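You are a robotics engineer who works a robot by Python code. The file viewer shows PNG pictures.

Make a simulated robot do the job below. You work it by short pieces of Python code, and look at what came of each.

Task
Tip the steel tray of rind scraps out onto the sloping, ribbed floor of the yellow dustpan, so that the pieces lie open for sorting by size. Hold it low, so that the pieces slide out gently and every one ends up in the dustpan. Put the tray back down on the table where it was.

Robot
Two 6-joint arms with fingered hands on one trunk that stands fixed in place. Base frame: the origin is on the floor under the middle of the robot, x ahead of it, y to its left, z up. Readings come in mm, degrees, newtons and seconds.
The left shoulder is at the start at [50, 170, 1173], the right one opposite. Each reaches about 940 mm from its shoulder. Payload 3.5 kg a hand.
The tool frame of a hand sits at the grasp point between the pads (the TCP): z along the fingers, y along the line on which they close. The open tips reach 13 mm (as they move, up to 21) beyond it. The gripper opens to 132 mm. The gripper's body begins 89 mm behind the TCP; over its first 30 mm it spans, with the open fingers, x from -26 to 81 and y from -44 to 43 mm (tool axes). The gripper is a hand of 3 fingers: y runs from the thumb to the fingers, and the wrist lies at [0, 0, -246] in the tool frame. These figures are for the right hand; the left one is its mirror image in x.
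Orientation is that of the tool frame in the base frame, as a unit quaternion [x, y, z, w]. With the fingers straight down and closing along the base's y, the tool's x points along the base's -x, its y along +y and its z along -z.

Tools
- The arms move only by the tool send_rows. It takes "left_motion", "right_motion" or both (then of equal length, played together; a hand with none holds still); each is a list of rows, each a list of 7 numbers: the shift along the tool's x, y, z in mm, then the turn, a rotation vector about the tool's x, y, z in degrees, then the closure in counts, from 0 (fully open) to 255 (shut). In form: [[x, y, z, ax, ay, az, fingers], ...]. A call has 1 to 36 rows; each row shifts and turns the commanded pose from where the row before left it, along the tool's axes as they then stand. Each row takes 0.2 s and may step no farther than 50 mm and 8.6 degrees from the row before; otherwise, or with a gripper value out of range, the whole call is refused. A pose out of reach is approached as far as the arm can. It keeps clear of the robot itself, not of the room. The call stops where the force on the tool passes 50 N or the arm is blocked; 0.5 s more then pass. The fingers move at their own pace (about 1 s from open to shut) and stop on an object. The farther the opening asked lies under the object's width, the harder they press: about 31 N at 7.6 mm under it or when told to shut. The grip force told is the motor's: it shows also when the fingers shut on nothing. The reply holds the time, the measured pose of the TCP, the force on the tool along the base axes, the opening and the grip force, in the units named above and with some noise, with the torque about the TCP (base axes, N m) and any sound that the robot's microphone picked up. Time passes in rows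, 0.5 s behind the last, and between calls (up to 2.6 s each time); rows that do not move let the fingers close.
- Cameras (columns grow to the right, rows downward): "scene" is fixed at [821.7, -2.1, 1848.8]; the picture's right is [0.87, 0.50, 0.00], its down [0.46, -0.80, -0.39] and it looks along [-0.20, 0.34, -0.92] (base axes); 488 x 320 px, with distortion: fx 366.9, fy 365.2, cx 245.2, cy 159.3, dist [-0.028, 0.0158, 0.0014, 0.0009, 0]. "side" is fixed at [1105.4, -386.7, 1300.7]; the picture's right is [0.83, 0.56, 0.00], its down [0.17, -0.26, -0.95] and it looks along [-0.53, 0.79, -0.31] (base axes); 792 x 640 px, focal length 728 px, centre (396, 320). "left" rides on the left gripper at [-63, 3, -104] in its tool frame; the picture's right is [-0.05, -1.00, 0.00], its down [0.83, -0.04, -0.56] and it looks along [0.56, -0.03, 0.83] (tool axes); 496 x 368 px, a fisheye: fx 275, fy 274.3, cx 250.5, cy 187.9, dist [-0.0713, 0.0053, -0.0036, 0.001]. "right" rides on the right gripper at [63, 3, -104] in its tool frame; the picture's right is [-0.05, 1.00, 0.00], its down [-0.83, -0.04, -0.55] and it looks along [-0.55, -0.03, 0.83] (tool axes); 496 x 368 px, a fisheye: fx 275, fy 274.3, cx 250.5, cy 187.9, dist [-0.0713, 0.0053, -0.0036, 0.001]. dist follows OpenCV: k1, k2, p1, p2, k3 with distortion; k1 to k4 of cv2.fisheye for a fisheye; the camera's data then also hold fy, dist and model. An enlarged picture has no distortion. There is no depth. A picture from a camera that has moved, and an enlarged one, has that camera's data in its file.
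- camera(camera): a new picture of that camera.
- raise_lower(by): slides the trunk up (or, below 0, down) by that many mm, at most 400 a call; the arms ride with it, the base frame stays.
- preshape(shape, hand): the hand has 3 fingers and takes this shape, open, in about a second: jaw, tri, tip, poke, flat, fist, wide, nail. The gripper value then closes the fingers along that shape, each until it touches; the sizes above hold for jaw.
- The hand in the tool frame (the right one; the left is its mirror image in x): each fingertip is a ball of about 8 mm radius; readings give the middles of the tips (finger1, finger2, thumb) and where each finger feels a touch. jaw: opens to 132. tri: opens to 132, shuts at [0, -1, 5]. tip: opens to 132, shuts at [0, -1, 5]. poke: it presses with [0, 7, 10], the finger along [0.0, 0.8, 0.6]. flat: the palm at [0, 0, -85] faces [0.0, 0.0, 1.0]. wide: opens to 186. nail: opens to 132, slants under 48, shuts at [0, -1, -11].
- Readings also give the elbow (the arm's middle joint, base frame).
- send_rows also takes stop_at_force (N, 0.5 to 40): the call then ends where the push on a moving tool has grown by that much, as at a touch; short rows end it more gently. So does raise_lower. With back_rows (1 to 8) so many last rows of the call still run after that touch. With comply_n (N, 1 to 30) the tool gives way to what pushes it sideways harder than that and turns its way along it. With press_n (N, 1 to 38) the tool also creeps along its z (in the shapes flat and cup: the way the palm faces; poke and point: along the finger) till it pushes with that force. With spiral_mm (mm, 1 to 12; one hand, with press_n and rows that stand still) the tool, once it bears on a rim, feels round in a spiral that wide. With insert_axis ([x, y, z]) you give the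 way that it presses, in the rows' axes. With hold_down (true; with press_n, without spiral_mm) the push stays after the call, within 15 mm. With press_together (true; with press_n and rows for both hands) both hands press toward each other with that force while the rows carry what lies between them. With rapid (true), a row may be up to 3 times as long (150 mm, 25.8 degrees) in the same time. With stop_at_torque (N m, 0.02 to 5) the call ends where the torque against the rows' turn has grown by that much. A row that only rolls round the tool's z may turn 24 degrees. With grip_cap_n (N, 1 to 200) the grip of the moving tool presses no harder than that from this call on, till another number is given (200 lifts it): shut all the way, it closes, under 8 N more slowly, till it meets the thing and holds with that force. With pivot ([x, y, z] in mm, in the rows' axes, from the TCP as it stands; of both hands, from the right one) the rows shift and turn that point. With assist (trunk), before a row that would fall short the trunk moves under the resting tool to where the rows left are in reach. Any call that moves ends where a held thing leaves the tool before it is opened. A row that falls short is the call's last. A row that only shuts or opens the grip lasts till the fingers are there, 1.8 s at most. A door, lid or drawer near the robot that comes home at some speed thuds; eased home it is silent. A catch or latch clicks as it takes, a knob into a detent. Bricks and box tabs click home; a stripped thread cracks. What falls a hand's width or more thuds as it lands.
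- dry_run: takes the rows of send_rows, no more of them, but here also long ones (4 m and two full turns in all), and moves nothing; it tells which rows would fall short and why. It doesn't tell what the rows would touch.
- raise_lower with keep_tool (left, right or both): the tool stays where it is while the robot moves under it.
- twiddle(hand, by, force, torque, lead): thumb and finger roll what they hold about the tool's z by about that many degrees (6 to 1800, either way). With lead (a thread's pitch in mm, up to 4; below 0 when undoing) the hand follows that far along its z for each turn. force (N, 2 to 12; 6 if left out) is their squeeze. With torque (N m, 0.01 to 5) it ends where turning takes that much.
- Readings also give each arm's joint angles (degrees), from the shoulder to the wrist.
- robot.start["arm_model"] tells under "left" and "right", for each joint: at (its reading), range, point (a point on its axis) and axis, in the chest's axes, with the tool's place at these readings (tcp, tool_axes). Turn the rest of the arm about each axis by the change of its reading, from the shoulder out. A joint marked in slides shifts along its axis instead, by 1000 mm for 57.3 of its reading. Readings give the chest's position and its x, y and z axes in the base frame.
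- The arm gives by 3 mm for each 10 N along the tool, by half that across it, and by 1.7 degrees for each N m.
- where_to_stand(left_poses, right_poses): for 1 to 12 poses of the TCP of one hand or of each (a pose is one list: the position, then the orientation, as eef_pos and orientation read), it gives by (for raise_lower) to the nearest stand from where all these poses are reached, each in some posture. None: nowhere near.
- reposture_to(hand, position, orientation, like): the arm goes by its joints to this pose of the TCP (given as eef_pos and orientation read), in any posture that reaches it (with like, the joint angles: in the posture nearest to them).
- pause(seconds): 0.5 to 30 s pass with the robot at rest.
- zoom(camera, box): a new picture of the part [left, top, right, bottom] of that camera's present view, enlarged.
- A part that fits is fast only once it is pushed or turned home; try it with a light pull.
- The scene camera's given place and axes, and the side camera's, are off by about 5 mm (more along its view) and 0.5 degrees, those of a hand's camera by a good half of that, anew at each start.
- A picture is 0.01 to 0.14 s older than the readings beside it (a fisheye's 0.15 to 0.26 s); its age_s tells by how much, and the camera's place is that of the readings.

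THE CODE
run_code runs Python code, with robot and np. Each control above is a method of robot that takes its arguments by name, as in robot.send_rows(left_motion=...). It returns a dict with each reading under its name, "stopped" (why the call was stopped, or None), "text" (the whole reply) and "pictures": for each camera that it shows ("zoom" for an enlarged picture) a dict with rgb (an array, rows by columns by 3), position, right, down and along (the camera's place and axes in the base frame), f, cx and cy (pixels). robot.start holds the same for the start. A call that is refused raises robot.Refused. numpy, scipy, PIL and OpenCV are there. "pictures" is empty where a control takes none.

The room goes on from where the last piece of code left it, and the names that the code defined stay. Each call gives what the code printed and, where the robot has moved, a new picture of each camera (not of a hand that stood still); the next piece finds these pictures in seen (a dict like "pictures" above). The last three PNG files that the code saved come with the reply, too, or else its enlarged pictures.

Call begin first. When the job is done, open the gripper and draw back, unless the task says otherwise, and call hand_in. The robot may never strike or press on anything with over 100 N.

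Request:
begin()

```text
The code runs in /workdir/runs/start0.
t: 0.0
left_eef_pos: [454.4, 469.8, 1161.3]
left_orientation: [0.0, 1.0, -0.001, 0.001]
left_force: [0.1, 0.5, 0.0]
left_torque: [0.0, 0.0, 0.0]
left_gripper_width: 131.8
left_grasp_force: 0.0
left_shape: jaw
left_fingertips: [[-11.7, 74.3, 5.0], [12.2, 74.4, 5.8], [0.3, -74.8, 4.6]]
left_joint angles: [36.0, 115.1, 0.0, 7.8, -0.2, -115.1, 53.9]
left_elbow: [382.9, 414.5, 1366.2]
right_eef_pos: [555.2, -43.3, 1162.6]
right_orientation: [0.0, 1.0, -0.001, 0.001]
right_force: [0.4, 0.2, 0.3]
right_torque: [-0.01, -0.02, 0.03]
right_gripper_width: 131.9
right_grasp_force: 0.0
right_shape: jaw
right_fingertips: [[11.7, 73.8, 5.5], [-12.1, 73.6, 5.0], [-0.1, -75.1, 3.6]]
right_joint angles: [-13.5, 114.2, 0.0, 8.8, 0.1, -114.2, -76.4]
right_elbow: [468.3, -69.3, 1364.7]
trunk travel left (down, up): [-658.0, 52.0]
chest position: [-2.6, 3.4, 1172.8]
chest axes: [[1.0, 0.0, 0.0024], [0.0, 1.0, -0.0031], [-0.0024, 0.0031, 1.0]]
at 0 s; pictures: scene, right, left, side
```

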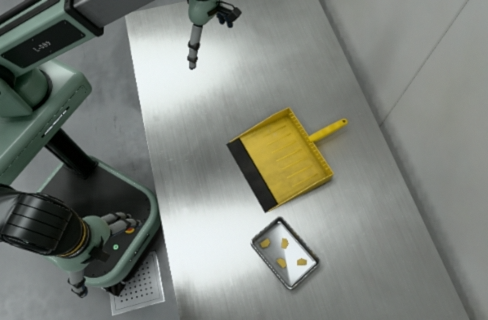

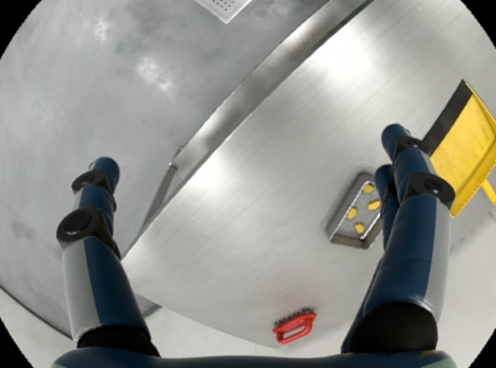

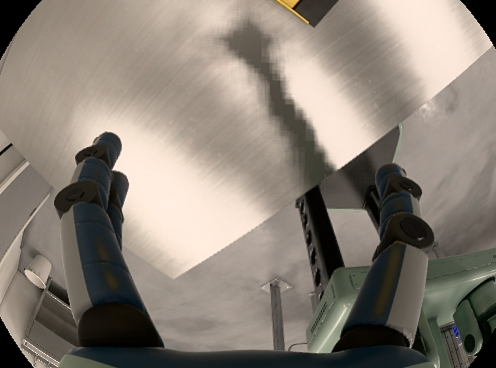

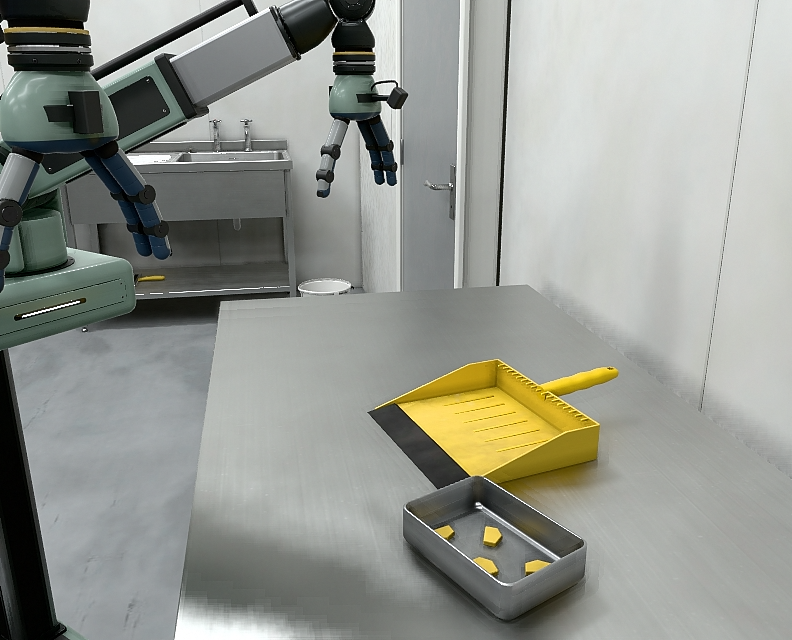

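```python
import pprint
s=robot.start
print({k:v for k,v in s.items() if k not in('pictures','text')})
for c,p in s['pictures'].items(): print(c,{k:(v if k!='rgb' else v.shape) for k,v in p.items()})
z1=robot.zoom(camera='side',box=[380,450,620,640])
z2=robot.zoom(camera='scene',box=[235,205,335,305])
z3=robot.zoom(camera='scene',box=[215,95,360,225])
for z in (z1,z2,z3):
    print({k:(v if k!='rgb' else v.shape) for k,v in z['pictures']['zoom'].items()})
```

```text
{'stopped': None, 't': 0.0, 'left_eef_pos': [454.4, 469.8, 1161.3], 'left_orientation': [0.0, 1.0, -0.001, 0.001], 'left_force': [0.1, 0.5, 0.0], 'left_torque': [0.0, 0.0, 0.0], 'left_gripper_width': 131.8, 'left_grasp_force': 0.0, 'left_shape': 'jaw', 'left_fingertips': [[-11.7, 74.3, 5.0], [12.2, 74.4, 5.8], [0.3, -74.8, 4.6]], 'left_joint angles': [36.0, 115.1, 0.0, 7.8, -0.2, -115.1, 53.9], 'left_elbow': [382.9, 414.5, 1366.2], 'right_eef_pos': [555.2, -43.3, 1162.6], 'right_orientation': [0.0, 1.0, -0.001, 0.001], 'right_force': [0.4, 0.2, 0.3], 'right_torque': [-0.01, -0.02, 0.03], 'right_gripper_width': 131.9, 'right_grasp_force': 0.0, 'right_shape': 'jaw', 'right_fingertips': [[11.7, 73.8, 5.5], [-12.1, 73.6, 5.0], [-0.1, -75.1, 3.6]], 'right_joint angles': [-13.5, 114.2, 0.0, 8.8, 0.1, -114.2, -76.4], 'right_elbow': [468.3, -69.3, 1364.7], 'trunk travel left (down, up)': [-658.0, 52.0], 'chest position': [-2.6, 3.4, 1172.8], 'chest axes': [[1.0, 0.0, 0.0024], [0.0, 1.0, -0.0031], [-0.0024, 0.0031, 1.0]], 'arm_model': {'left': {'at': [36.04, 115.1, 0.0, 7.77, -0.16, -115.09, 53.89], 'range': [[-107.0, 107.0], [38.0, 138.0], [0.0, 0.0], [0.0, 16.0], [-164.0, 164.0], [-115.0, 115.0], [-172.0, 172.0]], 'point': [[52.5, 166.8, -129.4], [52.9, 166.4, 0.6], [272.8, 325.8, 127.8], [386.9, 408.6, 193.8], [386.9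, 408.6, 193.8], [460.3, 461.7, 236.2], [460.0, 462.0, 171.2]], 'axis': [[0.0024, -0.0031, 1.0], [0.5884, -0.8086, -0.0039], [0.0, 0.0, 0.0], [0.7332, 0.5315, 0.424], [-0.7332, -0.5315, -0.424], [0.5894, -0.8078, -0.0065], [0.0039, -0.0052, 1.0]], 'slides': [False, False, False, True, False, False, False], 'tcp': [459.3, 463.0, -10.2], 'tool_axes': [[-1.0, 0.0, 0.0039], [0.0, 1.0, 0.0052], [-0.0039, 0.0052, -1.0]]}, 'right': {'at': [-13.53, 114.16, 0.0, 8.76, 0.15, -114.21, -76.41], 'range': [[-107.0, 107.0], [38.0, 138.0], [0.0, 0.0], [0.0, 16.0], [-164.0, 164.0], [-115.0, 115.0], [-172.0, 172.0]], 'point': [[52.5, -173.2, -130.5], [52.9, -173.6, -0.5], [319.3, -110.0, 121.8], [472.9, -73.3, 192.3], [472.9, -73.3, 192.3], [561.7, -52.1, 233.1], [561.4, -51.7, 168.1]], 'axis': [[-0.0024, 0.0031, -1.0], [0.2339, -0.9723, -0.0036], [0.0, 0.0, 0.0], [0.8881, 0.2122, 0.4077], [0.8881, 0.2122, 0.4077], [0.2349, -0.972, -0.0059], [-0.0039, 0.0051, -1.0]], 'slides': [False, False, False, True, False, False, False], 'tcp': [560.7, -50.8, -13.2], 'tool_axes': [[-1.0, 0.0, 0.0039], [0.0, 1.0, 0.0051], [-0.0039, 0.0051, -1.0]]}}}
scene {'position': array([ 821.7,   -2.1, 1848.8]), 'right': array([0.8652, 0.5014, 0.    ]), 'down': array([ 0.4617, -0.7966, -0.3901]), 'along': array([-0.1956,  0.3375, -0.9208]), 'f': 366.9, 'cx': 245.2, 'cy': 159.3, 'fy': 365.2, 'dist': array([-0.028 ,  0.0158,  0.0014,  0.0009,  0.    ]), 'model': 'radial', 'age_s': 0.095, 'rgb': (320, 488, 3)}
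right {'position': array([ 492.1,  -39.4, 1265.1]), 'right': array([ 5.070e-02,  9.988e-01, -7.000e-04]), 'down': array([ 0.8304, -0.0418,  0.5556]), 'along': array([ 0.5549, -0.0288, -0.8314]), 'f': 275.0, 'cx': 250.5, 'cy': 187.9, 'fy': 274.3, 'dist': array([-0.0713,  0.0053, -0.0036,  0.001 ]), 'model': 'fisheye', 'age_s': 0.228, 'rgb': (368, 496, 3)}
left {'position': array([ 516.1,  474.4, 1264.1]), 'right': array([ 0.0515, -0.9987,  0.0014]), 'down': array([-0.831 , -0.042 ,  0.5547]), 'along': array([-0.5539, -0.0298, -0.8321]), 'f': 275.0, 'cx': 250.5, 'cy': 187.9, 'fy': 274.3, 'dist': array([-0.0713,  0.0053, -0.0036,  0.001 ]), 'model': 'fisheye', 'age_s': 0.177, 'rgb': (368, 496, 3)}
side {'position': array([1105.4, -386.7, 1300.7]), 'right': array([0.8281, 0.5605, 0.    ]), 'down': array([ 0.1749, -0.2584, -0.9501]), 'along': array([-0.5325,  0.7868, -0.3121]), 'f': 727.9, 'cx': 396.0, 'cy': 320.0, 'age_s': 0.08, 'rgb': (640, 792, 3)}
{'position': array([1105.4, -386.7, 1300.7]), 'right': array([0.8281, 0.5605, 0.    ]), 'down': array([ 0.1749, -0.2584, -0.9501]), 'along': array([-0.5325,  0.7868, -0.3121]), 'f': 2402.0, 'cx': 52.8, 'cy': -416.0, 'age_s': 0.08, 'rgb': (640, 792, 3)}
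{'position': array([ 821.7,   -2.1, 1848.8]), 'right': array([0.8652, 0.5014, 0.    ]), 'down': array([ 0.4617, -0.7966, -0.3901]), 'along': array([-0.1956,  0.3375, -0.9208]), 'f': 1167.7, 'cx': 116.9, 'cy': -146.3, 'age_s': 0.095, 'rgb': (321, 488, 3)}
{'position': array([ 821.7,   -2.1, 1848.8]), 'right': array([0.8652, 0.5014, 0.    ]), 'down': array([ 0.4617, -0.7966, -0.3901]), 'along': array([-0.1956,  0.3375, -0.9208]), 'f': 899.4, 'cx': 139.9, 'cy': 158.9, 'age_s': 0.095, 'rgb': (321, 488, 3)}
at 0 s; pictures: 002_zoom.png, 003_zoom.png, 004_zoom.png
```

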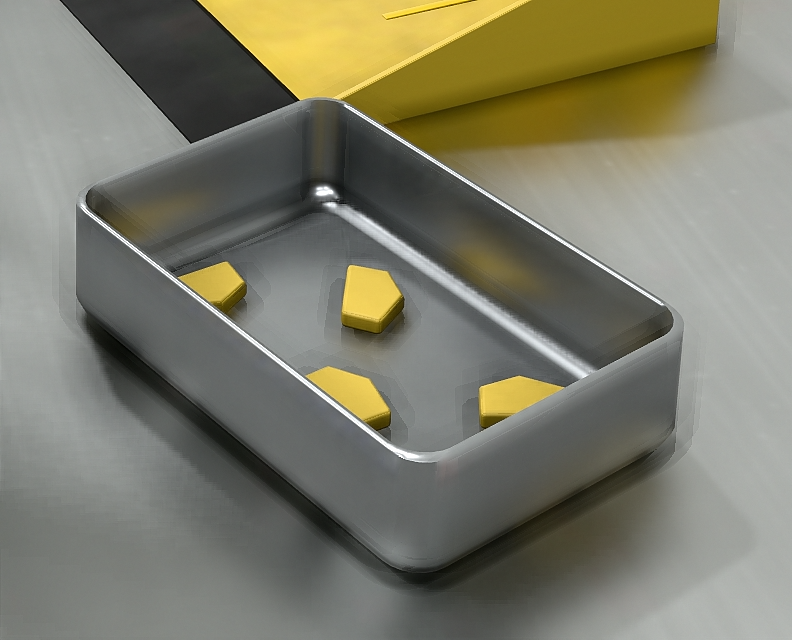

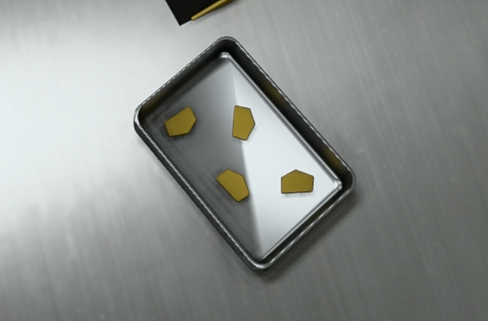

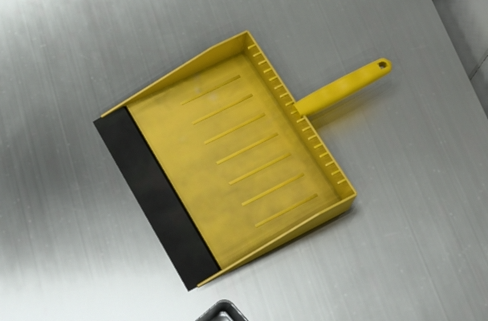

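```python
import cv2
from PIL import Image
from scipy.spatial.transform import Rotation as Rot
np.set_printoptions(precision=1,suppress=True)
def ray(p,u,v):
    m=p.get('model')
    K=np.array([[p['f'],0,p['cx']],[0,p.get('fy',p['f']),p['cy']],[0,0,1.]])
    pt=np.array([[[u,v]]],float)
    if m=='fisheye': x,y=cv2.fisheye.undistortPoints(pt,K,np.array(p['dist']))[0,0]
    elif m=='radial': x,y=cv2.undistortPoints(pt,K,np.array(p['dist']))[0,0]
    else: x,y=(u-p['cx'])/p['f'],(v-p['cy'])/p['f']
    d=x*np.array(p['right'])+y*np.array(p['down'])+np.array(p['along'])
    return np.array(p['position'],float),d/np.linalg.norm(d)
def proj(p,X):
    X=np.atleast_2d(np.array(X,float))-p['position']
    c=np.stack([X@p['right'],X@p['down'],X@p['along']],1)
    K=np.array([[p['f'],0,p['cx']],[0,p.get('fy',p['f']),p['cy']],[0,0,1.]])
    m=p.get('model')
    if m=='fisheye': return cv2.fisheye.projectPoints(c[None],np.zeros(3),np.zeros(3),K,np.array(p['dist']))[0][0]
    D=np.array(p['dist']) if m=='radial' else np.zeros(5)
    return cv2.projectPoints(c,np.zeros(3),np.zeros(3),K,D)[0][:,0]
def tri(*obs):
    A=np.zeros((3,3));b=np.zeros(3);rs=[ray(*o) for o in obs]
    for o,d in rs:
        M=np.eye(3)-np.outer(d,d);A+=M;b+=M@o
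    X=np.linalg.solve(A,b)
    return X,[round(float(np.linalg.norm(np.cross(X-o,d))),1) for o,d in rs]
def onz(p,u,v,z):
    o,d=ray(p,u,v);return o+d*(z-o[2])/d[2]
def save(p,name,s=1):
    im=Image.fromarray(p['rgb'].astype(np.uint8))
    if s!=1: im=im.resize((int(im.width*s),int(im.height*s)),Image.LANCZOS)
    im.save(name)
Z1,Z2,Z3=[z['pictures']['zoom'] for z in (z1,z2,z3)]
Z4=robot.zoom(camera='side',box=[355,330,635,520])['pictures']['zoom']
Z5=robot.zoom(camera='scene',box=[240,212,335,296])['pictures']['zoom']
save(Z4,'a.png',1.5);save(Z2,'b.png',2.5);save(Z3,'c.png',2.5)
```

```text
at 0 s; pictures: a.png, b.png, c.png
```

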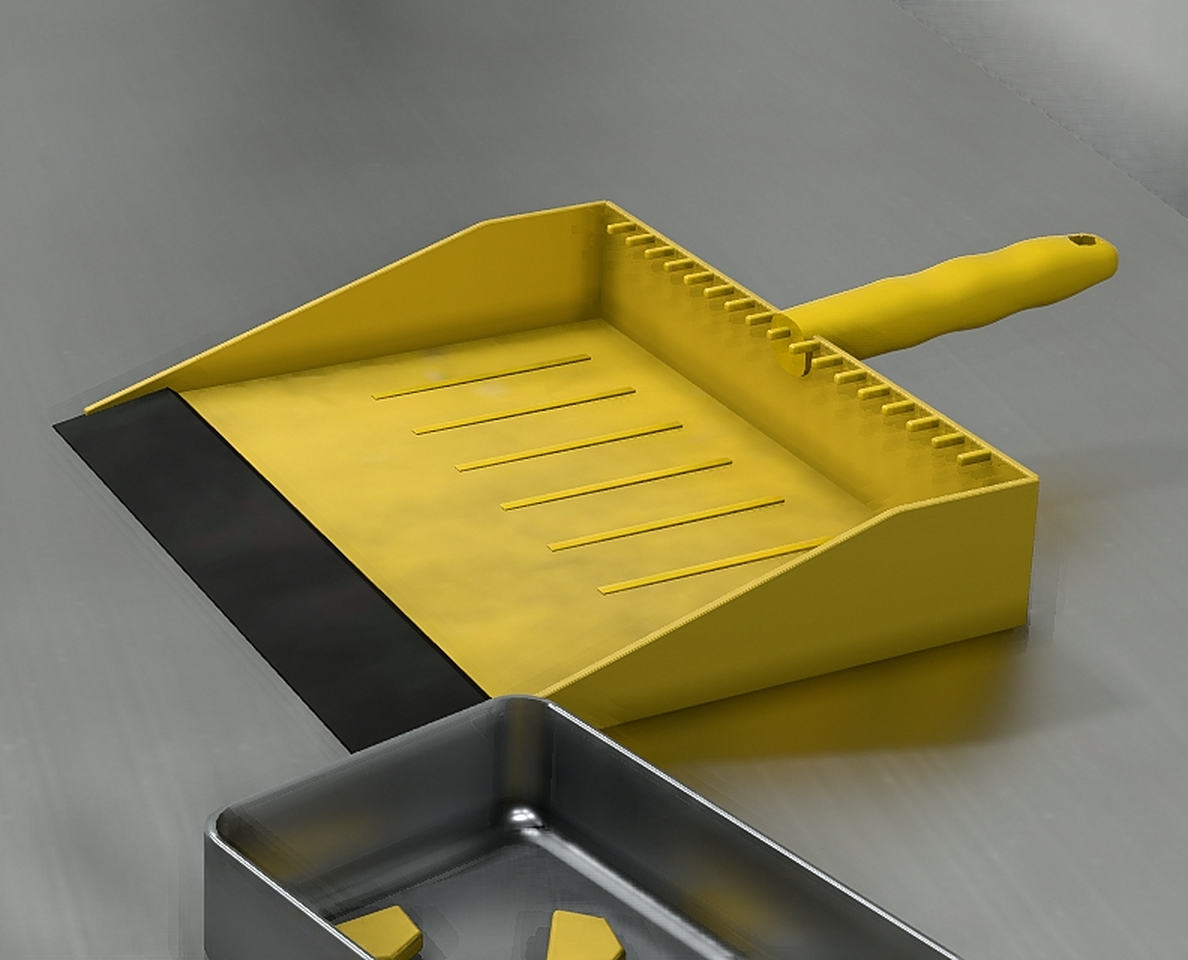

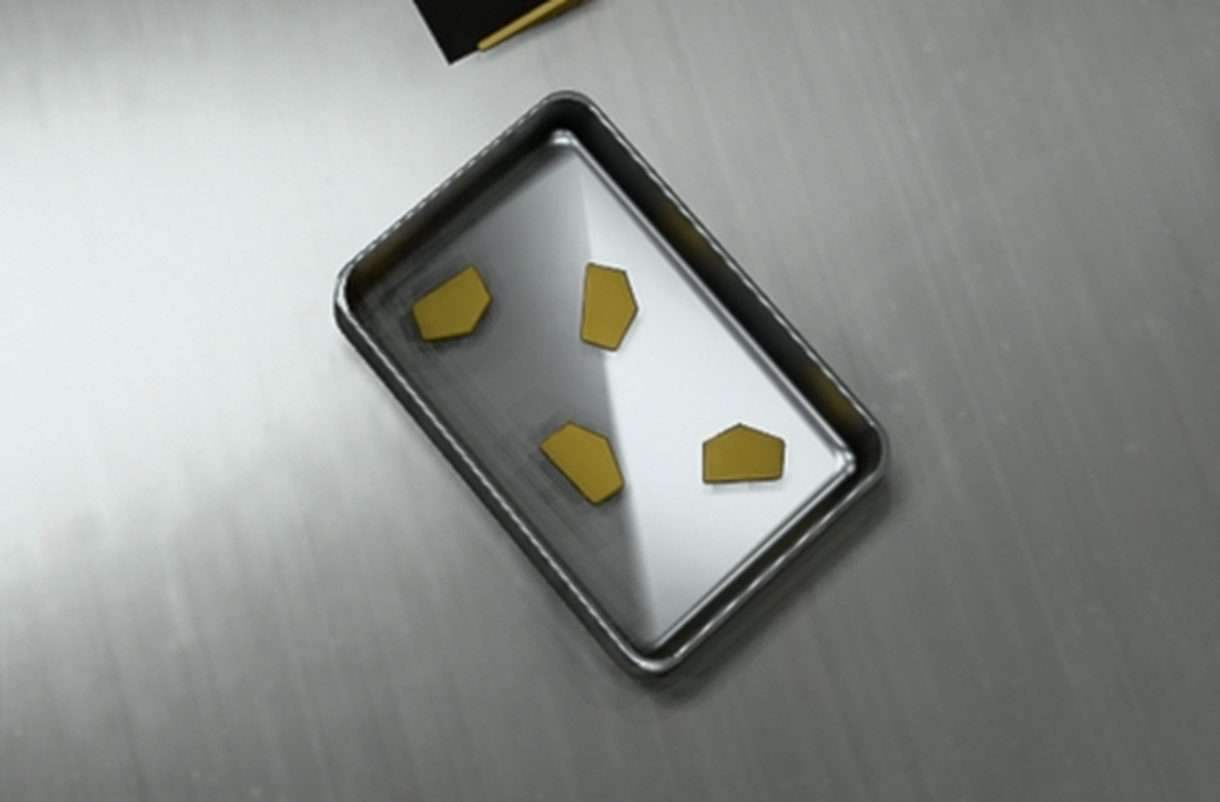

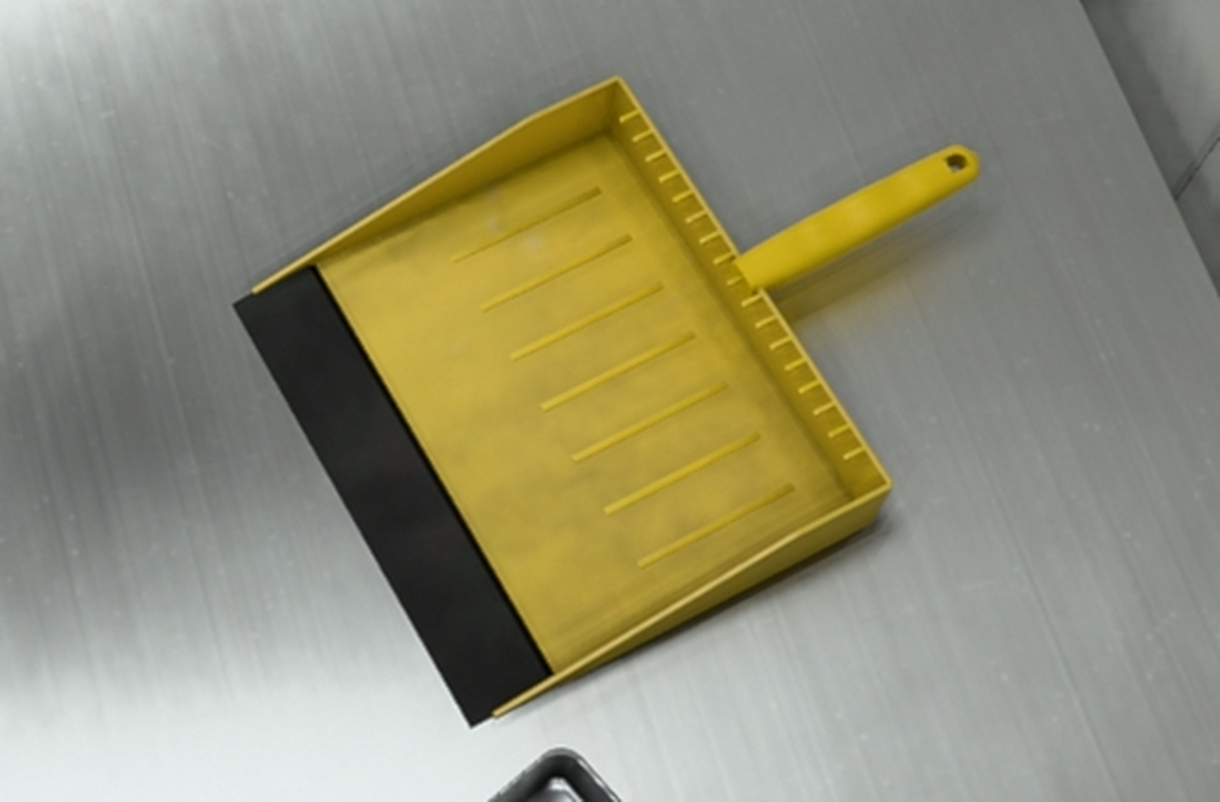

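```python
def T(a,c,n):
    X,e=tri((Z4,a[0]/1.5,a[1]/1.5),(Z3,c[0]/2.5,c[1]/2.5));print(n,X,e);return X
D={}
D['lipL']=T((52,426),(233,304),'lipL')
D['lipR']=T((353,752),(472,727),'lipR')
D['backL']=T((607,202),(618,76),'backLtop')
D['backR']=T((1038,477),(891,486),'backRtop')
D['kneeL']=T((483,222),(528,118),'kneeL')
D['kneeR']=T((900,509),(796,534),'kneeR')
D['blackL']=T((172,389),(315,266),'blackL')
D['floorbackL']=T((603,318),(610,133),'floorbackL')
D['backRbot']=T((1027,624),(878,520),'backRbot')
T((1084,240),(957,161),'hole')
for a,c in [((373,398),(452,261)),((413,433),(483,309)),((456,469),(512,358)),((501,508),(542,408)),((548,549),(573,459)),((600,592),(606,511)),((590,356),(600,190)),((635,390),(631,238)),((682,425),(661,286)),((731,461),(694,335)),((784,500),(726,385))]: T(a,c,'rib')
def T2(a,c,n):
    X,e=tri((Z1,a[0],a[1]),(Z2,c[0]/2.5,c[1]/2.5));print(n,X,e);return X
T2((322,98),(566,92),'tray far')
T2((79,200),(337,290),'tray left')
T2((682,318),(885,452),'tray right')
T2((418,460),(652,668),'tray near')
T2((372,292),(607,305),'piece')
T2((349,265),(588,263),'piece corner')
T2((520,377),(740,424),'piece corner')
T2((227,261),(474,265),'piece corner')
```

```text
lipL [535.1 380.  847.2] [1.1, 1.1]
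lipR [737.4 248.  856.5] [2.7, 2.7]
backLtop [648.9 563.1 894.3] [2.3, 2.3]
backRtop [854.5 433.5 894.6] [1.4, 1.4]
kneeL [621.9 519.8 894.8] [2.1, 2.1]
kneeR [827.8 391.6 894.2] [2.1, 2.1]
blackL [561.  415.  854.3] [0.8, 0.8]
floorbackL [653.  556.2 852.3] [2.1, 2.1]
backRbot [856.4 436.2 845.8] [0.3, 0.3]
hole [812.4 595.7 905.5] [2.1, 2.1]
rib [617.9 453.  851. ] [1.4, 1.4]
rib [643.3 437.5 850.8] [0.8, 0.8]
rib [668.3 421.7 850.8] [1.0, 1.0]
rib [693.4 405.9 850.4] [1.1, 1.1]
rib [718.5 390.2 850.1] [1.0, 1.0]
rib [744.3 374.7 849.9] [0.9, 0.9]
rib [663.6 525.1 851.4] [2.1, 2.1]
rib [689.2 509.  851. ] [1.9, 1.9]
rib [714.2 493.2 850.6] [2.0, 2.0]
rib [739.8 477.3 850.7] [1.6, 1.6]
rib [765.2 461.5 850.2] [1.7, 1.7]
tray far [780.9 252.9 885.5] [0.5, 0.5]
tray left [746.8 157.  884.7] [0.4, 0.4]
tray right [924.6 200.1 886.7] [0.8, 0.8]
tray near [889.3 104.4 885. ] [0.3, 0.3]
piece [826.  203.2 855.4] [0.7, 0.7]
piece corner [813.6 212.3 855.5] [0.3, 0.3]
piece corner [881.9 190.6 855. ] [0.1, 0.1]
piece corner [780.4 192.3 855.6] [0.3, 0.3]
at 0 s; pictures: none, as the robot has not moved
```

```python
from scipy.optimize import least_squares
AM=robot.start['arm_model']['left']
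def FK(q,chest=None,CA=None):
    chest=np.array(robot.start['chest position']) if chest is None else np.array(chest)
    CA=np.array(robot.start['chest axes']).T if CA is None else CA
    R=np.eye(3);t=np.zeros(3);pts=[]
    for i in range(7):
        ax=np.array(AM['axis'][i]);p=np.array(AM['point'][i]);d=q[i]-AM['at'][i]
        pts.append(chest+CA@(R@p+t))
        if np.linalg.norm(ax)<.5: continue
        ax=ax/np.linalg.norm(ax)
        if AM['slides'][i]: Ri=np.eye(3);ti=ax*d*1000/57.3
        else: Ri=Rot.from_rotvec(ax*np.radians(d)).as_matrix();ti=p-Ri@p
        t=R@ti+t;R=R@Ri
    return chest+CA@(R@np.array(AM['tcp'])+t),CA@R@np.array(AM['tool_axes']).T,pts
idx=[0,1,3,4,5,6]
def IK(P,R,q0,chest=None):
    def f(x):
        q=np.zeros(7);q[idx]=x
        p,r,_=FK(q,chest)
        return np.r_[p-P,200*Rot.from_matrix(R.T@r).as_rotvec()]
    s=least_squares(f,np.array(q0,float)[idx]);q=np.zeros(7);q[idx]=s.x
    return q,np.linalg.norm(s.fun)
print(FK(AM['at'])[:2])
def Rz(a): return Rot.from_euler('z',a,degrees=True).as_matrix()
def Ry(a): return Rot.from_euler('y',a,degrees=True).as_matrix()
def Rx(a): return Rot.from_euler('x',a,degrees=True).as_matrix()
def toolR(yaw,pitch,camlow=True):
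    z=np.array([np.cos(np.radians(pitch)),0,-np.sin(np.radians(pitch))])
    up=np.array([np.sin(np.radians(pitch)),0,np.cos(np.radians(pitch))])
    x=up if camlow else -up
    return Rz(yaw)@np.stack([x,np.cross(z,x),z],1)
TZ=846.
TC=np.array([835.5,178.6,TZ]);TY=-20.3
for camlow in (True,False):
    print('camlow',camlow)
    q=np.array(AM['at']); 
    if camlow: q[6]=-100
    for P,yaw,pit in [([800,192,867],TY,48),([780,200,960],TY,48),([680,300,1000],TY,90),([680,300,1000],40,90),([680,300,1000],100,90),([680,380,1000],147.5,90),([700,440,990],147.5,120),([690,440,980],147.5,145),([670,450,970],147.5,165),([660,460,960],147.5,180)]:
        q,e=IK(np.array(P,float),toolR(yaw,pit,camlow),q);print(P,yaw,pit,q,round(e,2))
p=robot.start['pictures']['scene']
print('table edge',onz(p,125,15,TZ),onz(p,180,319,TZ),'far',onz(p,320,0,TZ),onz(p,470,319,TZ))
z=robot.zoom(camera='side',box=[260,0,460,210])
z=robot.zoom(camera='side',box=[0,40,240,300])
```

```text
(array([ 456.7,  466.4, 1162.3]), array([[-1., -0., -0.],
       [ 0.,  1.,  0.],
       [ 0.,  0., -1.]]))
camlow True
[800, 192, 867] -20.3 48 [   7.6   78.4    0.    11.1   27.2  -43.3 -132. ] 0.0
[780, 200, 960] -20.3 48 [   8.7   87.1    0.     9.3   24.5  -51.5 -128.2] 0.0
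[680, 300, 1000] -20.3 90 [  11.7   96.5    0.    13.     0.   -96.5 -122. ] 0.0
[680, 300, 1000] 40 90 [ 11.7  96.5   0.   13.    0.  -96.5 -61.7] 0.0
[680, 300, 1000] 100 90 [ 11.7  96.5   0.   13.    0.  -96.5  -1.7] 0.0
[680, 380, 1000] 147.5 90 [ 18.5  96.3   0.   14.2   0.  -96.3  39. ] 0.0
[700, 440, 990] 147.5 120 [ 31.6  92.7   0.   12.7  27.2 -79.8  24. ] 0.0
[690, 440, 980] 147.5 145 [ 38.9  85.1   0.   10.6  54.7 -72.    6.8] 0.0
[670, 450, 970] 147.5 165 [ 44.2  76.6   0.   10.4  78.  -74.  -10. ] 0.0
[660, 460, 960] 147.5 180 [ 46.4  69.9   0.   11.5  93.8 -79.6 -20.4] 0.0
camlow False
[800, 192, 867] -20.3 48 [  7.6  78.4   0.   11.   27.2 -43.2  48. ] 0.0
[780, 200, 960] -20.3 48 [  8.6  87.1   0.    9.3  24.5 -51.5  51.8] 0.0
[680, 300, 1000] -20.3 90 [ 11.7  96.5   0.   13.    0.  -96.5  58. ] 0.0
[680, 300, 1000] 40 90 [ 11.7  96.5   0.   13.    0.  -96.5 118.3] 0.0
[680, 300, 1000] 100 90 [ 11.7  96.5   0.   13.    0.  -96.5 178.3] 0.0
[680, 380, 1000] 147.5 90 [ 18.5  96.3   0.   14.2   0.  -96.3 219. ] 0.0
[700, 440, 990] 147.5 120 [ 31.6  92.7   0.   12.7  27.2 -79.8 204. ] 0.0
[690, 440, 980] 147.5 145 [ 38.9  85.1   0.   10.6  54.7 -72.  186.8] 0.0
[670, 450, 970] 147.5 165 [ 44.2  76.6   0.   10.4  78.  -74.  170.1] 0.0
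[660, 460, 960] 147.5 180 [ 46.4  69.9   0.   11.5  93.8 -79.6 159.6] 0.0
table edge [-50.6 639.2 846. ] [686.2 -95.6 846. ] far [ 525.8 1055.5  846. ] [1319.1  269.9  846. ]
at 0 s; pictures: 007_zoom.png, 008_zoom.png
```

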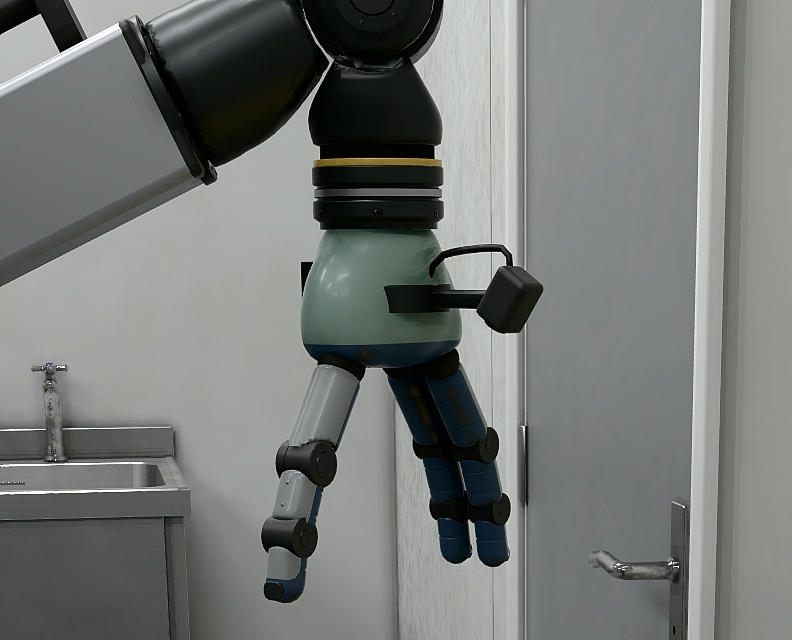

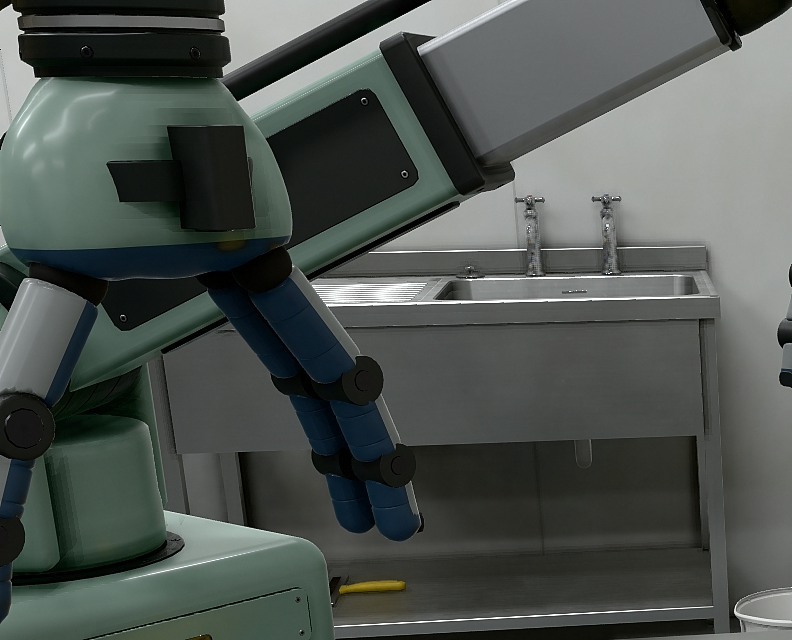

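```python
from scipy.spatial.transform import Slerp
last=robot.start
def cur():
    return np.array(last['left_eef_pos'],float),Rot.from_quat(last['left_orientation']).as_matrix()
def interp(A,B,mm=30,deg=6):
    (p0,R0),(p1,R1)=A,B
    rv=Rot.from_matrix(R0.T@R1).as_rotvec()
    n=max(1,int(np.ceil(max(np.linalg.norm(p1-p0)/mm,np.degrees(np.linalg.norm(rv))/deg))))
    return [(p0+(p1-p0)*k/n,R0@Rot.from_rotvec(rv*k/n).as_matrix()) for k in range(1,n+1)]
def path(wps,mm=30,deg=6,start=None):
    A=start or cur();out=[]
    for p,R in wps:
        B=(np.array(p,float),R);out+=interp(A,B,mm,deg);A=B
    return out
def torows(poses,g,start=None):
    p0,R0=start or cur();rows=[]
    for p,R in poses:
        rows.append([float(v) for v in np.r_[R0.T@(p-p0),np.degrees(Rot.from_matrix(R0.T@R).as_rotvec())]]+[int(g)]);p0,R0=p,R
    return rows
def show(r):
    print({k:r[k] for k in r if k in('stopped','t','left_eef_pos','left_force','left_torque','left_gripper_width','left_grasp_force','left_fingertips','left_joint angles','chest position') or 'sound' in k or 'touch' in k})
def run(poses,g,**kw):
    global last
    rows=torows(poses,g)
    for i in range(0,len(rows),36):
        last=robot.send_rows(left_motion=rows[i:i+36],**kw)
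        if last['stopped']: break
    show(last)
    p,R=cur();print('err',p-poses[-1][0],np.degrees(Rot.from_matrix(R@poses[-1][1].T).as_rotvec()))
    return last
wps=[([500,430,1120],toolR(110,90)),([560,380,1090],toolR(45,90)),([620,320,1060],toolR(TY,90)),([760,207,1010],toolR(TY,60))]
ps=path(wps,35,8)
print(len(ps))
r=robot.dry_run(left_motion=torows([(np.array(p,float),R) for p,R in wps],0));print(r['text'])
```

```text
33
every row is in reach
left fingertips at the last pose, as now bent (base frame): [[727.0, 140.0, 999.0], [747.0, 133.0, 1011.0], [788.0, 276.0, 1006.0]]
at 0 s; pictures: scene, side
```

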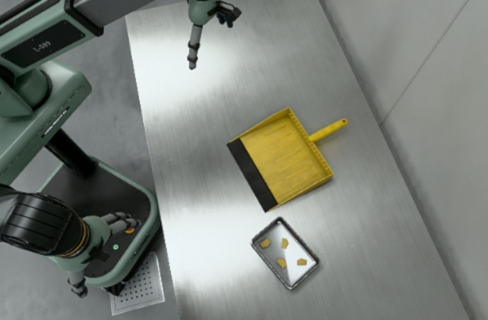

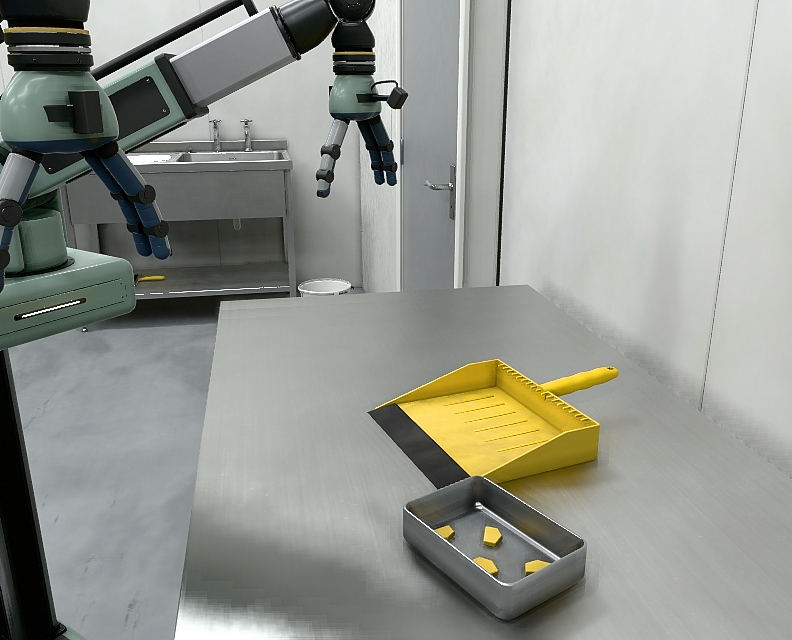

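```python
r=run(ps,0);print(r['text'])
```

```text
{'stopped': None, 't': 7.8, 'left_eef_pos': [759.7, 206.1, 1009.7], 'left_force': [0.1, -0.1, 0.3], 'left_torque': [-0.02, -0.03, 0.02], 'left_gripper_width': 131.8, 'left_grasp_force': 0.1, 'left_fingertips': [[-11.7, 74.3, 5.0], [12.2, 74.4, 5.8], [0.3, -74.8, 4.6]], 'left_joint angles': [7.1, 94.8, 0.0, 10.5, 14.1, -68.6, -119.7], 'chest position': [-2.4, 3.2, 1172.8]}
err [-0.3 -0.9 -0.3] [ 0.2  0.3 -0.2]
t: 7.8
left_eef_pos: [759.7, 206.1, 1009.7]
left_orientation: [0.951, -0.172, 0.252, 0.045]
left_force: [0.1, -0.1, 0.3]
left_torque: [-0.02, -0.03, 0.02]
left_gripper_width: 131.8
left_grasp_force: 0.1
left_shape: jaw
left_fingertips: [[-11.7, 74.3, 5.0], [12.2, 74.4, 5.8], [0.3, -74.8, 4.6]]
left_joint angles: [7.1, 94.8, 0.0, 10.5, 14.1, -68.6, -119.7]
left_elbow: [545.6, 234.3, 1217.6]
right_eef_pos: [555.1, -43.0, 1162.4]
right_orientation: [0.0, 1.0, -0.001, 0.001]
right_force: [-0.1, 0.0, -0.1]
right_torque: [-0.01, -0.02, 0.01]
right_gripper_width: 131.9
right_grasp_force: 0.0
right_shape: jaw
right_fingertips: [[11.7, 73.8, 5.5], [-12.1, 73.6, 5.0], [-0.1, -75.1, 3.6]]
right_joint angles: [-13.6, 114.2, 0.0, 8.7, 0.1, -114.2, -76.3]
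right_elbow: [466.5, -66.6, 1368.3]
left joints allow a turn about the tool's z of: [50.0, -290.0]
trunk travel left (down, up): [-658.0, 52.0]
chest position: [-2.4, 3.2, 1172.8]
chest axes: [[1.0, 0.0, 0.0023], [0.0, 1.0, -0.0029], [-0.0023, 0.0029, 1.0]]
at 8 s; pictures: scene, left, side
```

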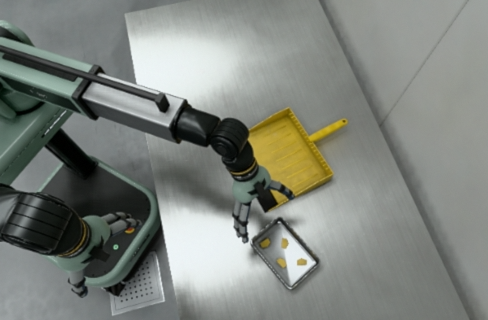

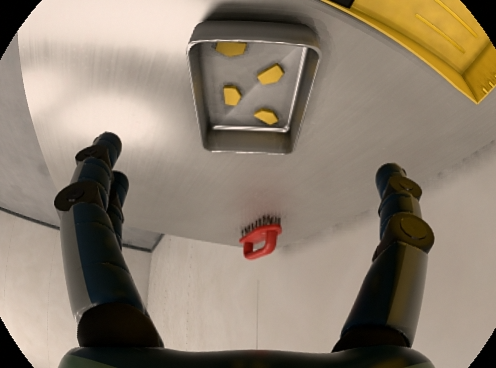

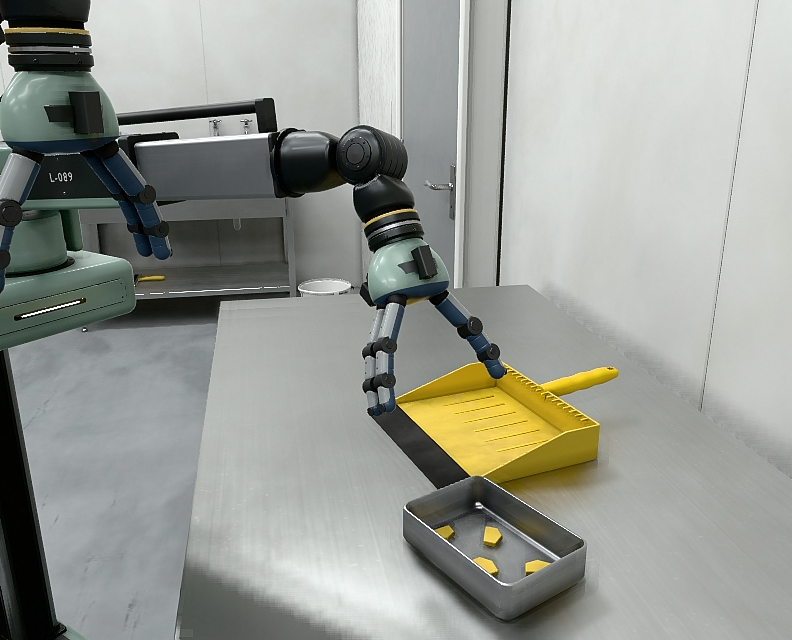

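```python
def rrect(L,W,r,n=6):
    pts=[]
    for cx,cy,a0 in[(L/2-r,W/2-r,0),(-L/2+r,W/2-r,90),(-L/2+r,-W/2+r,180),(L/2-r,-W/2+r,270)]:
        for a in np.linspace(a0,a0+90,n): pts.append([cx+r*np.cos(np.radians(a)),cy+r*np.sin(np.radians(a))])
    pts.append(pts[0]);out=[]
    for a,b in zip(pts[:-1],pts[1:]):
        k=max(1,int(np.linalg.norm(np.subtract(a,b))/8))
        out+=[np.array(a)+(np.array(b)-a)*i/k for i in range(k)]
    return np.array(out)
def overlay(p,curves,name,s=2,col=(255,0,0)):
    im=cv2.resize(p['rgb'].astype(np.uint8),None,fx=s,fy=s,interpolation=cv2.INTER_CUBIC)
    for c in curves:
        for u,v in proj(p,c):
            if abs(u)<5000 and abs(v)<5000: cv2.circle(im,(int(round((u+.5)*s-.5)),int(round((v+.5)*s-.5))),1,col,-1)
    Image.fromarray(im).save(name)
def rim(C,R,L=160,W=110,h=39,r=13):
    q=rrect(L,W,r);return (R@np.c_[q,np.full(len(q),h)].T).T+C
H1=robot.zoom(camera='left',box=[165,5,345,170])['pictures']['zoom']
cv_=[rim(TC,Rz(TY))]
overlay(H1,cv_,'a.png',2.5);overlay(Z1,cv_,'b.png',1.5);overlay(Z2,cv_,'c.png',2.5)
```

```text
at 8 s; pictures: a.png, b.png, c.png
```

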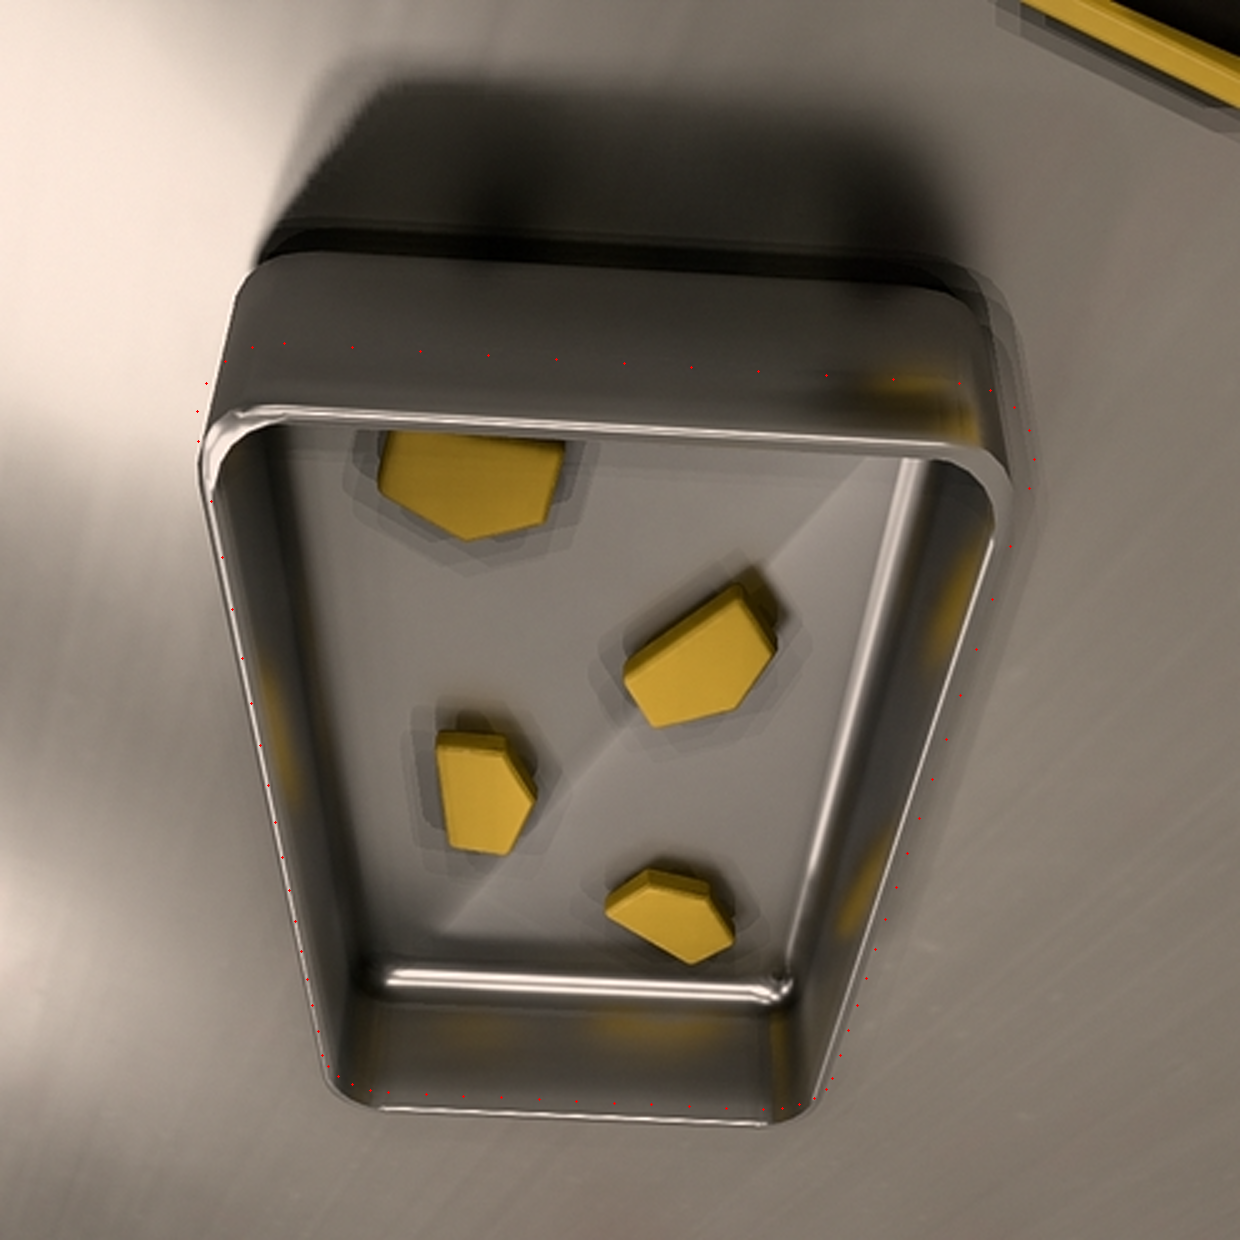

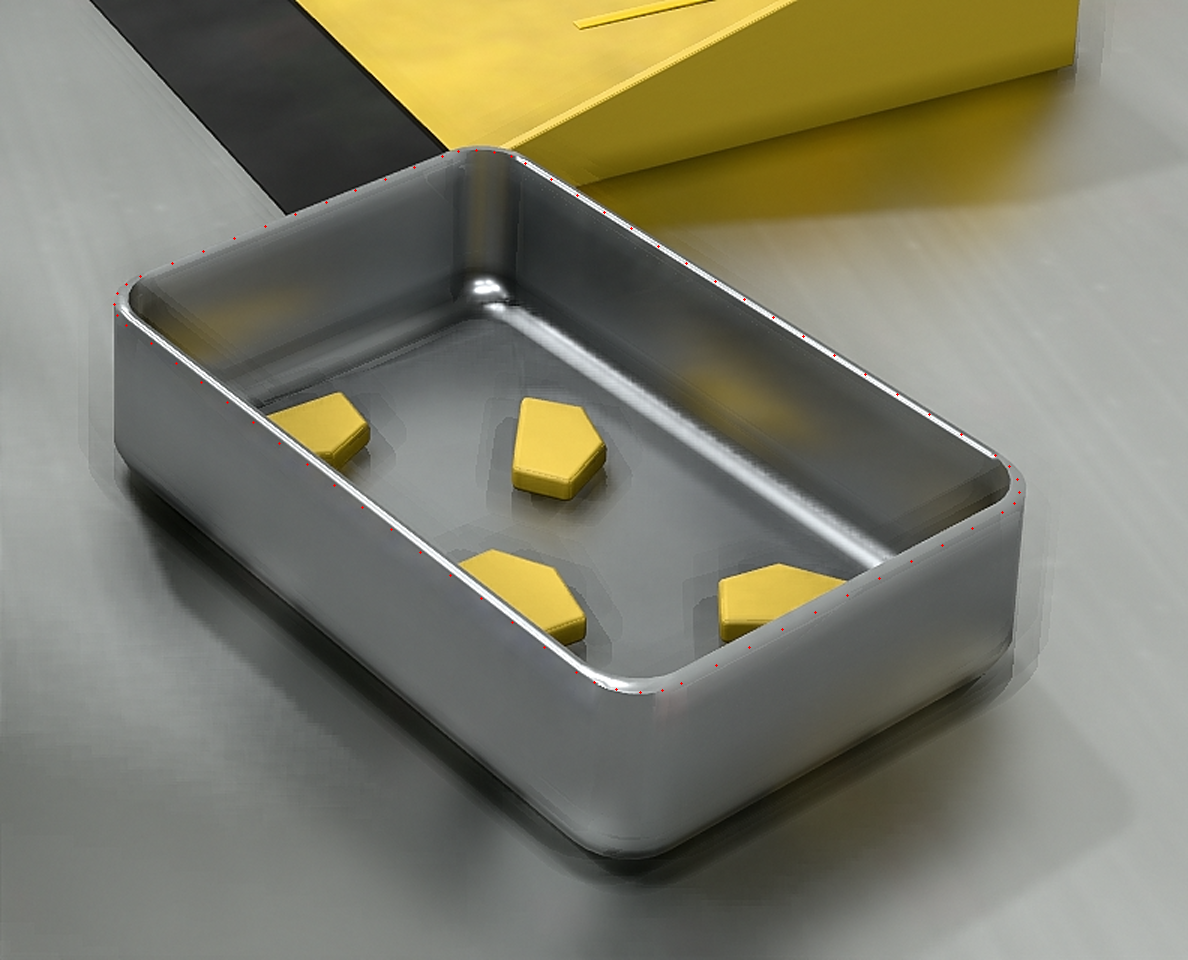

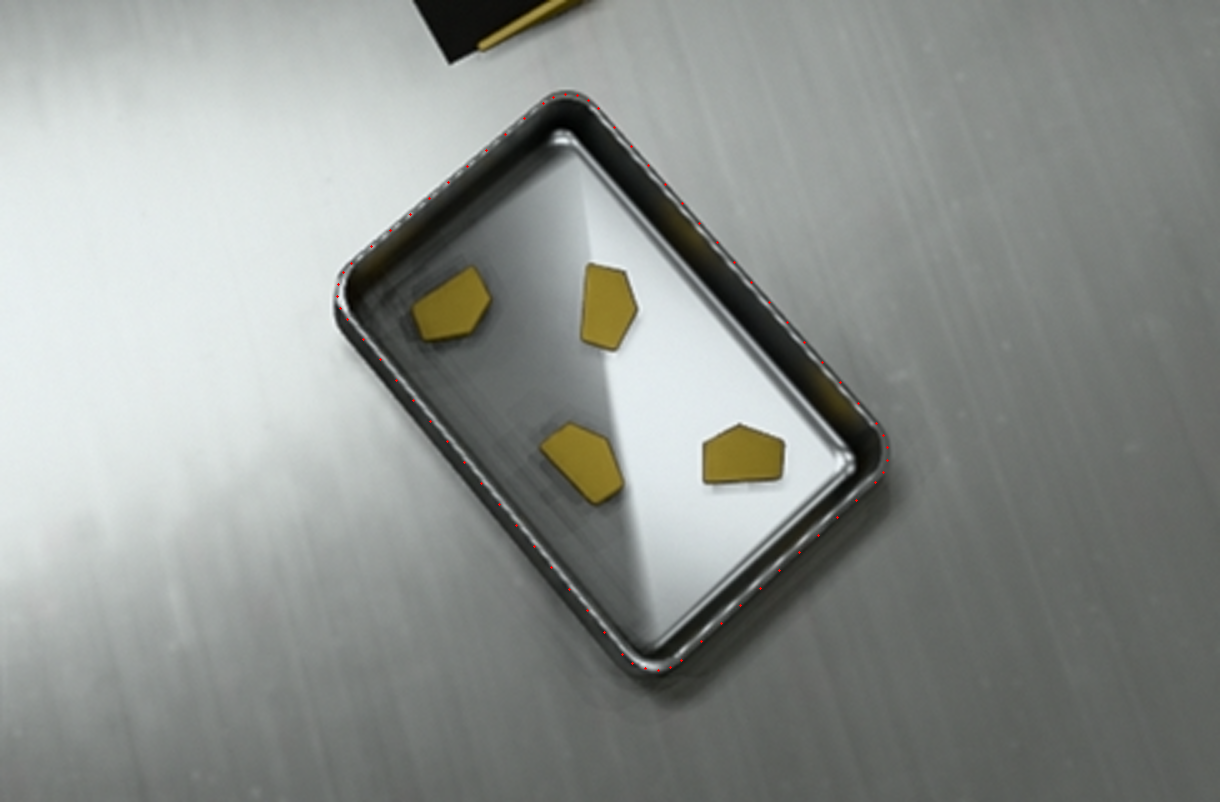

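```python
def fit_tray(obs,x0,free=(0,1,2,3),L=160,W=110):
    # obs: (pic,u,v,edge) edge in +a,-a,+w,-w ; x = cx,cy,zrim,yaw,L,W
    x0=np.array(list(x0)+[L,W],float)
    def f(y):
        x=x0.copy();x[list(free)]=y;R=Rz(x[3]);res=[]
        for p,u,v,e in obs:
            X=R.T@(onz(p,u,v,x[2])-np.array([x[0],x[1],x[2]]))
            res.append({'+a':X[0]-x[4]/2,'-a':X[0]+x[4]/2,'+w':X[1]-x[5]/2,'-w':X[1]+x[5]/2}[e])
        return res
    s=least_squares(f,x0[list(free)]);x=x0.copy();x[list(free)]=s.x;return x,s.fun
o1=[(H1,u/2.5,v/2.5,e) for u,v,e in[(300,404,'-a'),(600,421,'-a'),(930,442,'-a'),(400,1111,'+a'),(750,1129,'+a'),(206,520,'-w'),(318,1050,'-w'),(1002,560,'+w'),(832,1070,'+w')]]
print(fit_tray(o1,[835,178,885,-20.3]))
print(fit_tray(o1,[835,178,885,-20.3],free=(0,1,3,4,5)))
ps=path([([770,203,960],toolR(TY,48))],25,5)
r=run(ps+[ps[-1]]*3,42)
H2=robot.zoom(camera='left',box=[130,20,380,230])['pictures']['zoom']
S2=robot.zoom(camera='side',box=[330,280,560,500])['pictures']['zoom']
C2=robot.zoom(camera='scene',box=[205,160,325,270])['pictures']['zoom']
overlay(H2,cv_,'a.png',2.5);save(S2,'b.png',1.5);save(C2,'c.png',2.5)
```

```text
(array([842. , 175.5, 885.6, -20.4, 160. , 110. ]), array([ 0. , -0.1,  0.1, -0.5,  0.4, -0.4,  0.2,  0. ,  0.1]))
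(array([842.5, 175.3, 885. , -20.4, 160.4, 110.5]), array([-0. , -0.1,  0.1, -0.4,  0.4, -0.3,  0.3, -0. ,  0. ]))
{'stopped': None, 't': 9.3, 'left_eef_pos': [770.7, 201.0, 960.2], 'left_force': [-0.5, -0.1, 0.3], 'left_torque': [0.03, 0.03, -0.01], 'left_gripper_width': 103.7, 'left_grasp_force': 0.1, 'left_fingertips': [[-11.6, 58.6, 6.1], [11.0, 59.5, 5.9], [-0.6, -59.9, 5.3]], 'left_joint angles': [8.4, 86.9, 0.0, 8.9, 24.0, -51.3, -127.7], 'chest position': [-2.4, 3.2, 1172.8]}
err [ 0.7 -2.   0.2] [ 0. -0. -0.]
at 10 s; pictures: scene, left, side, a.png, b.png, c.png
```

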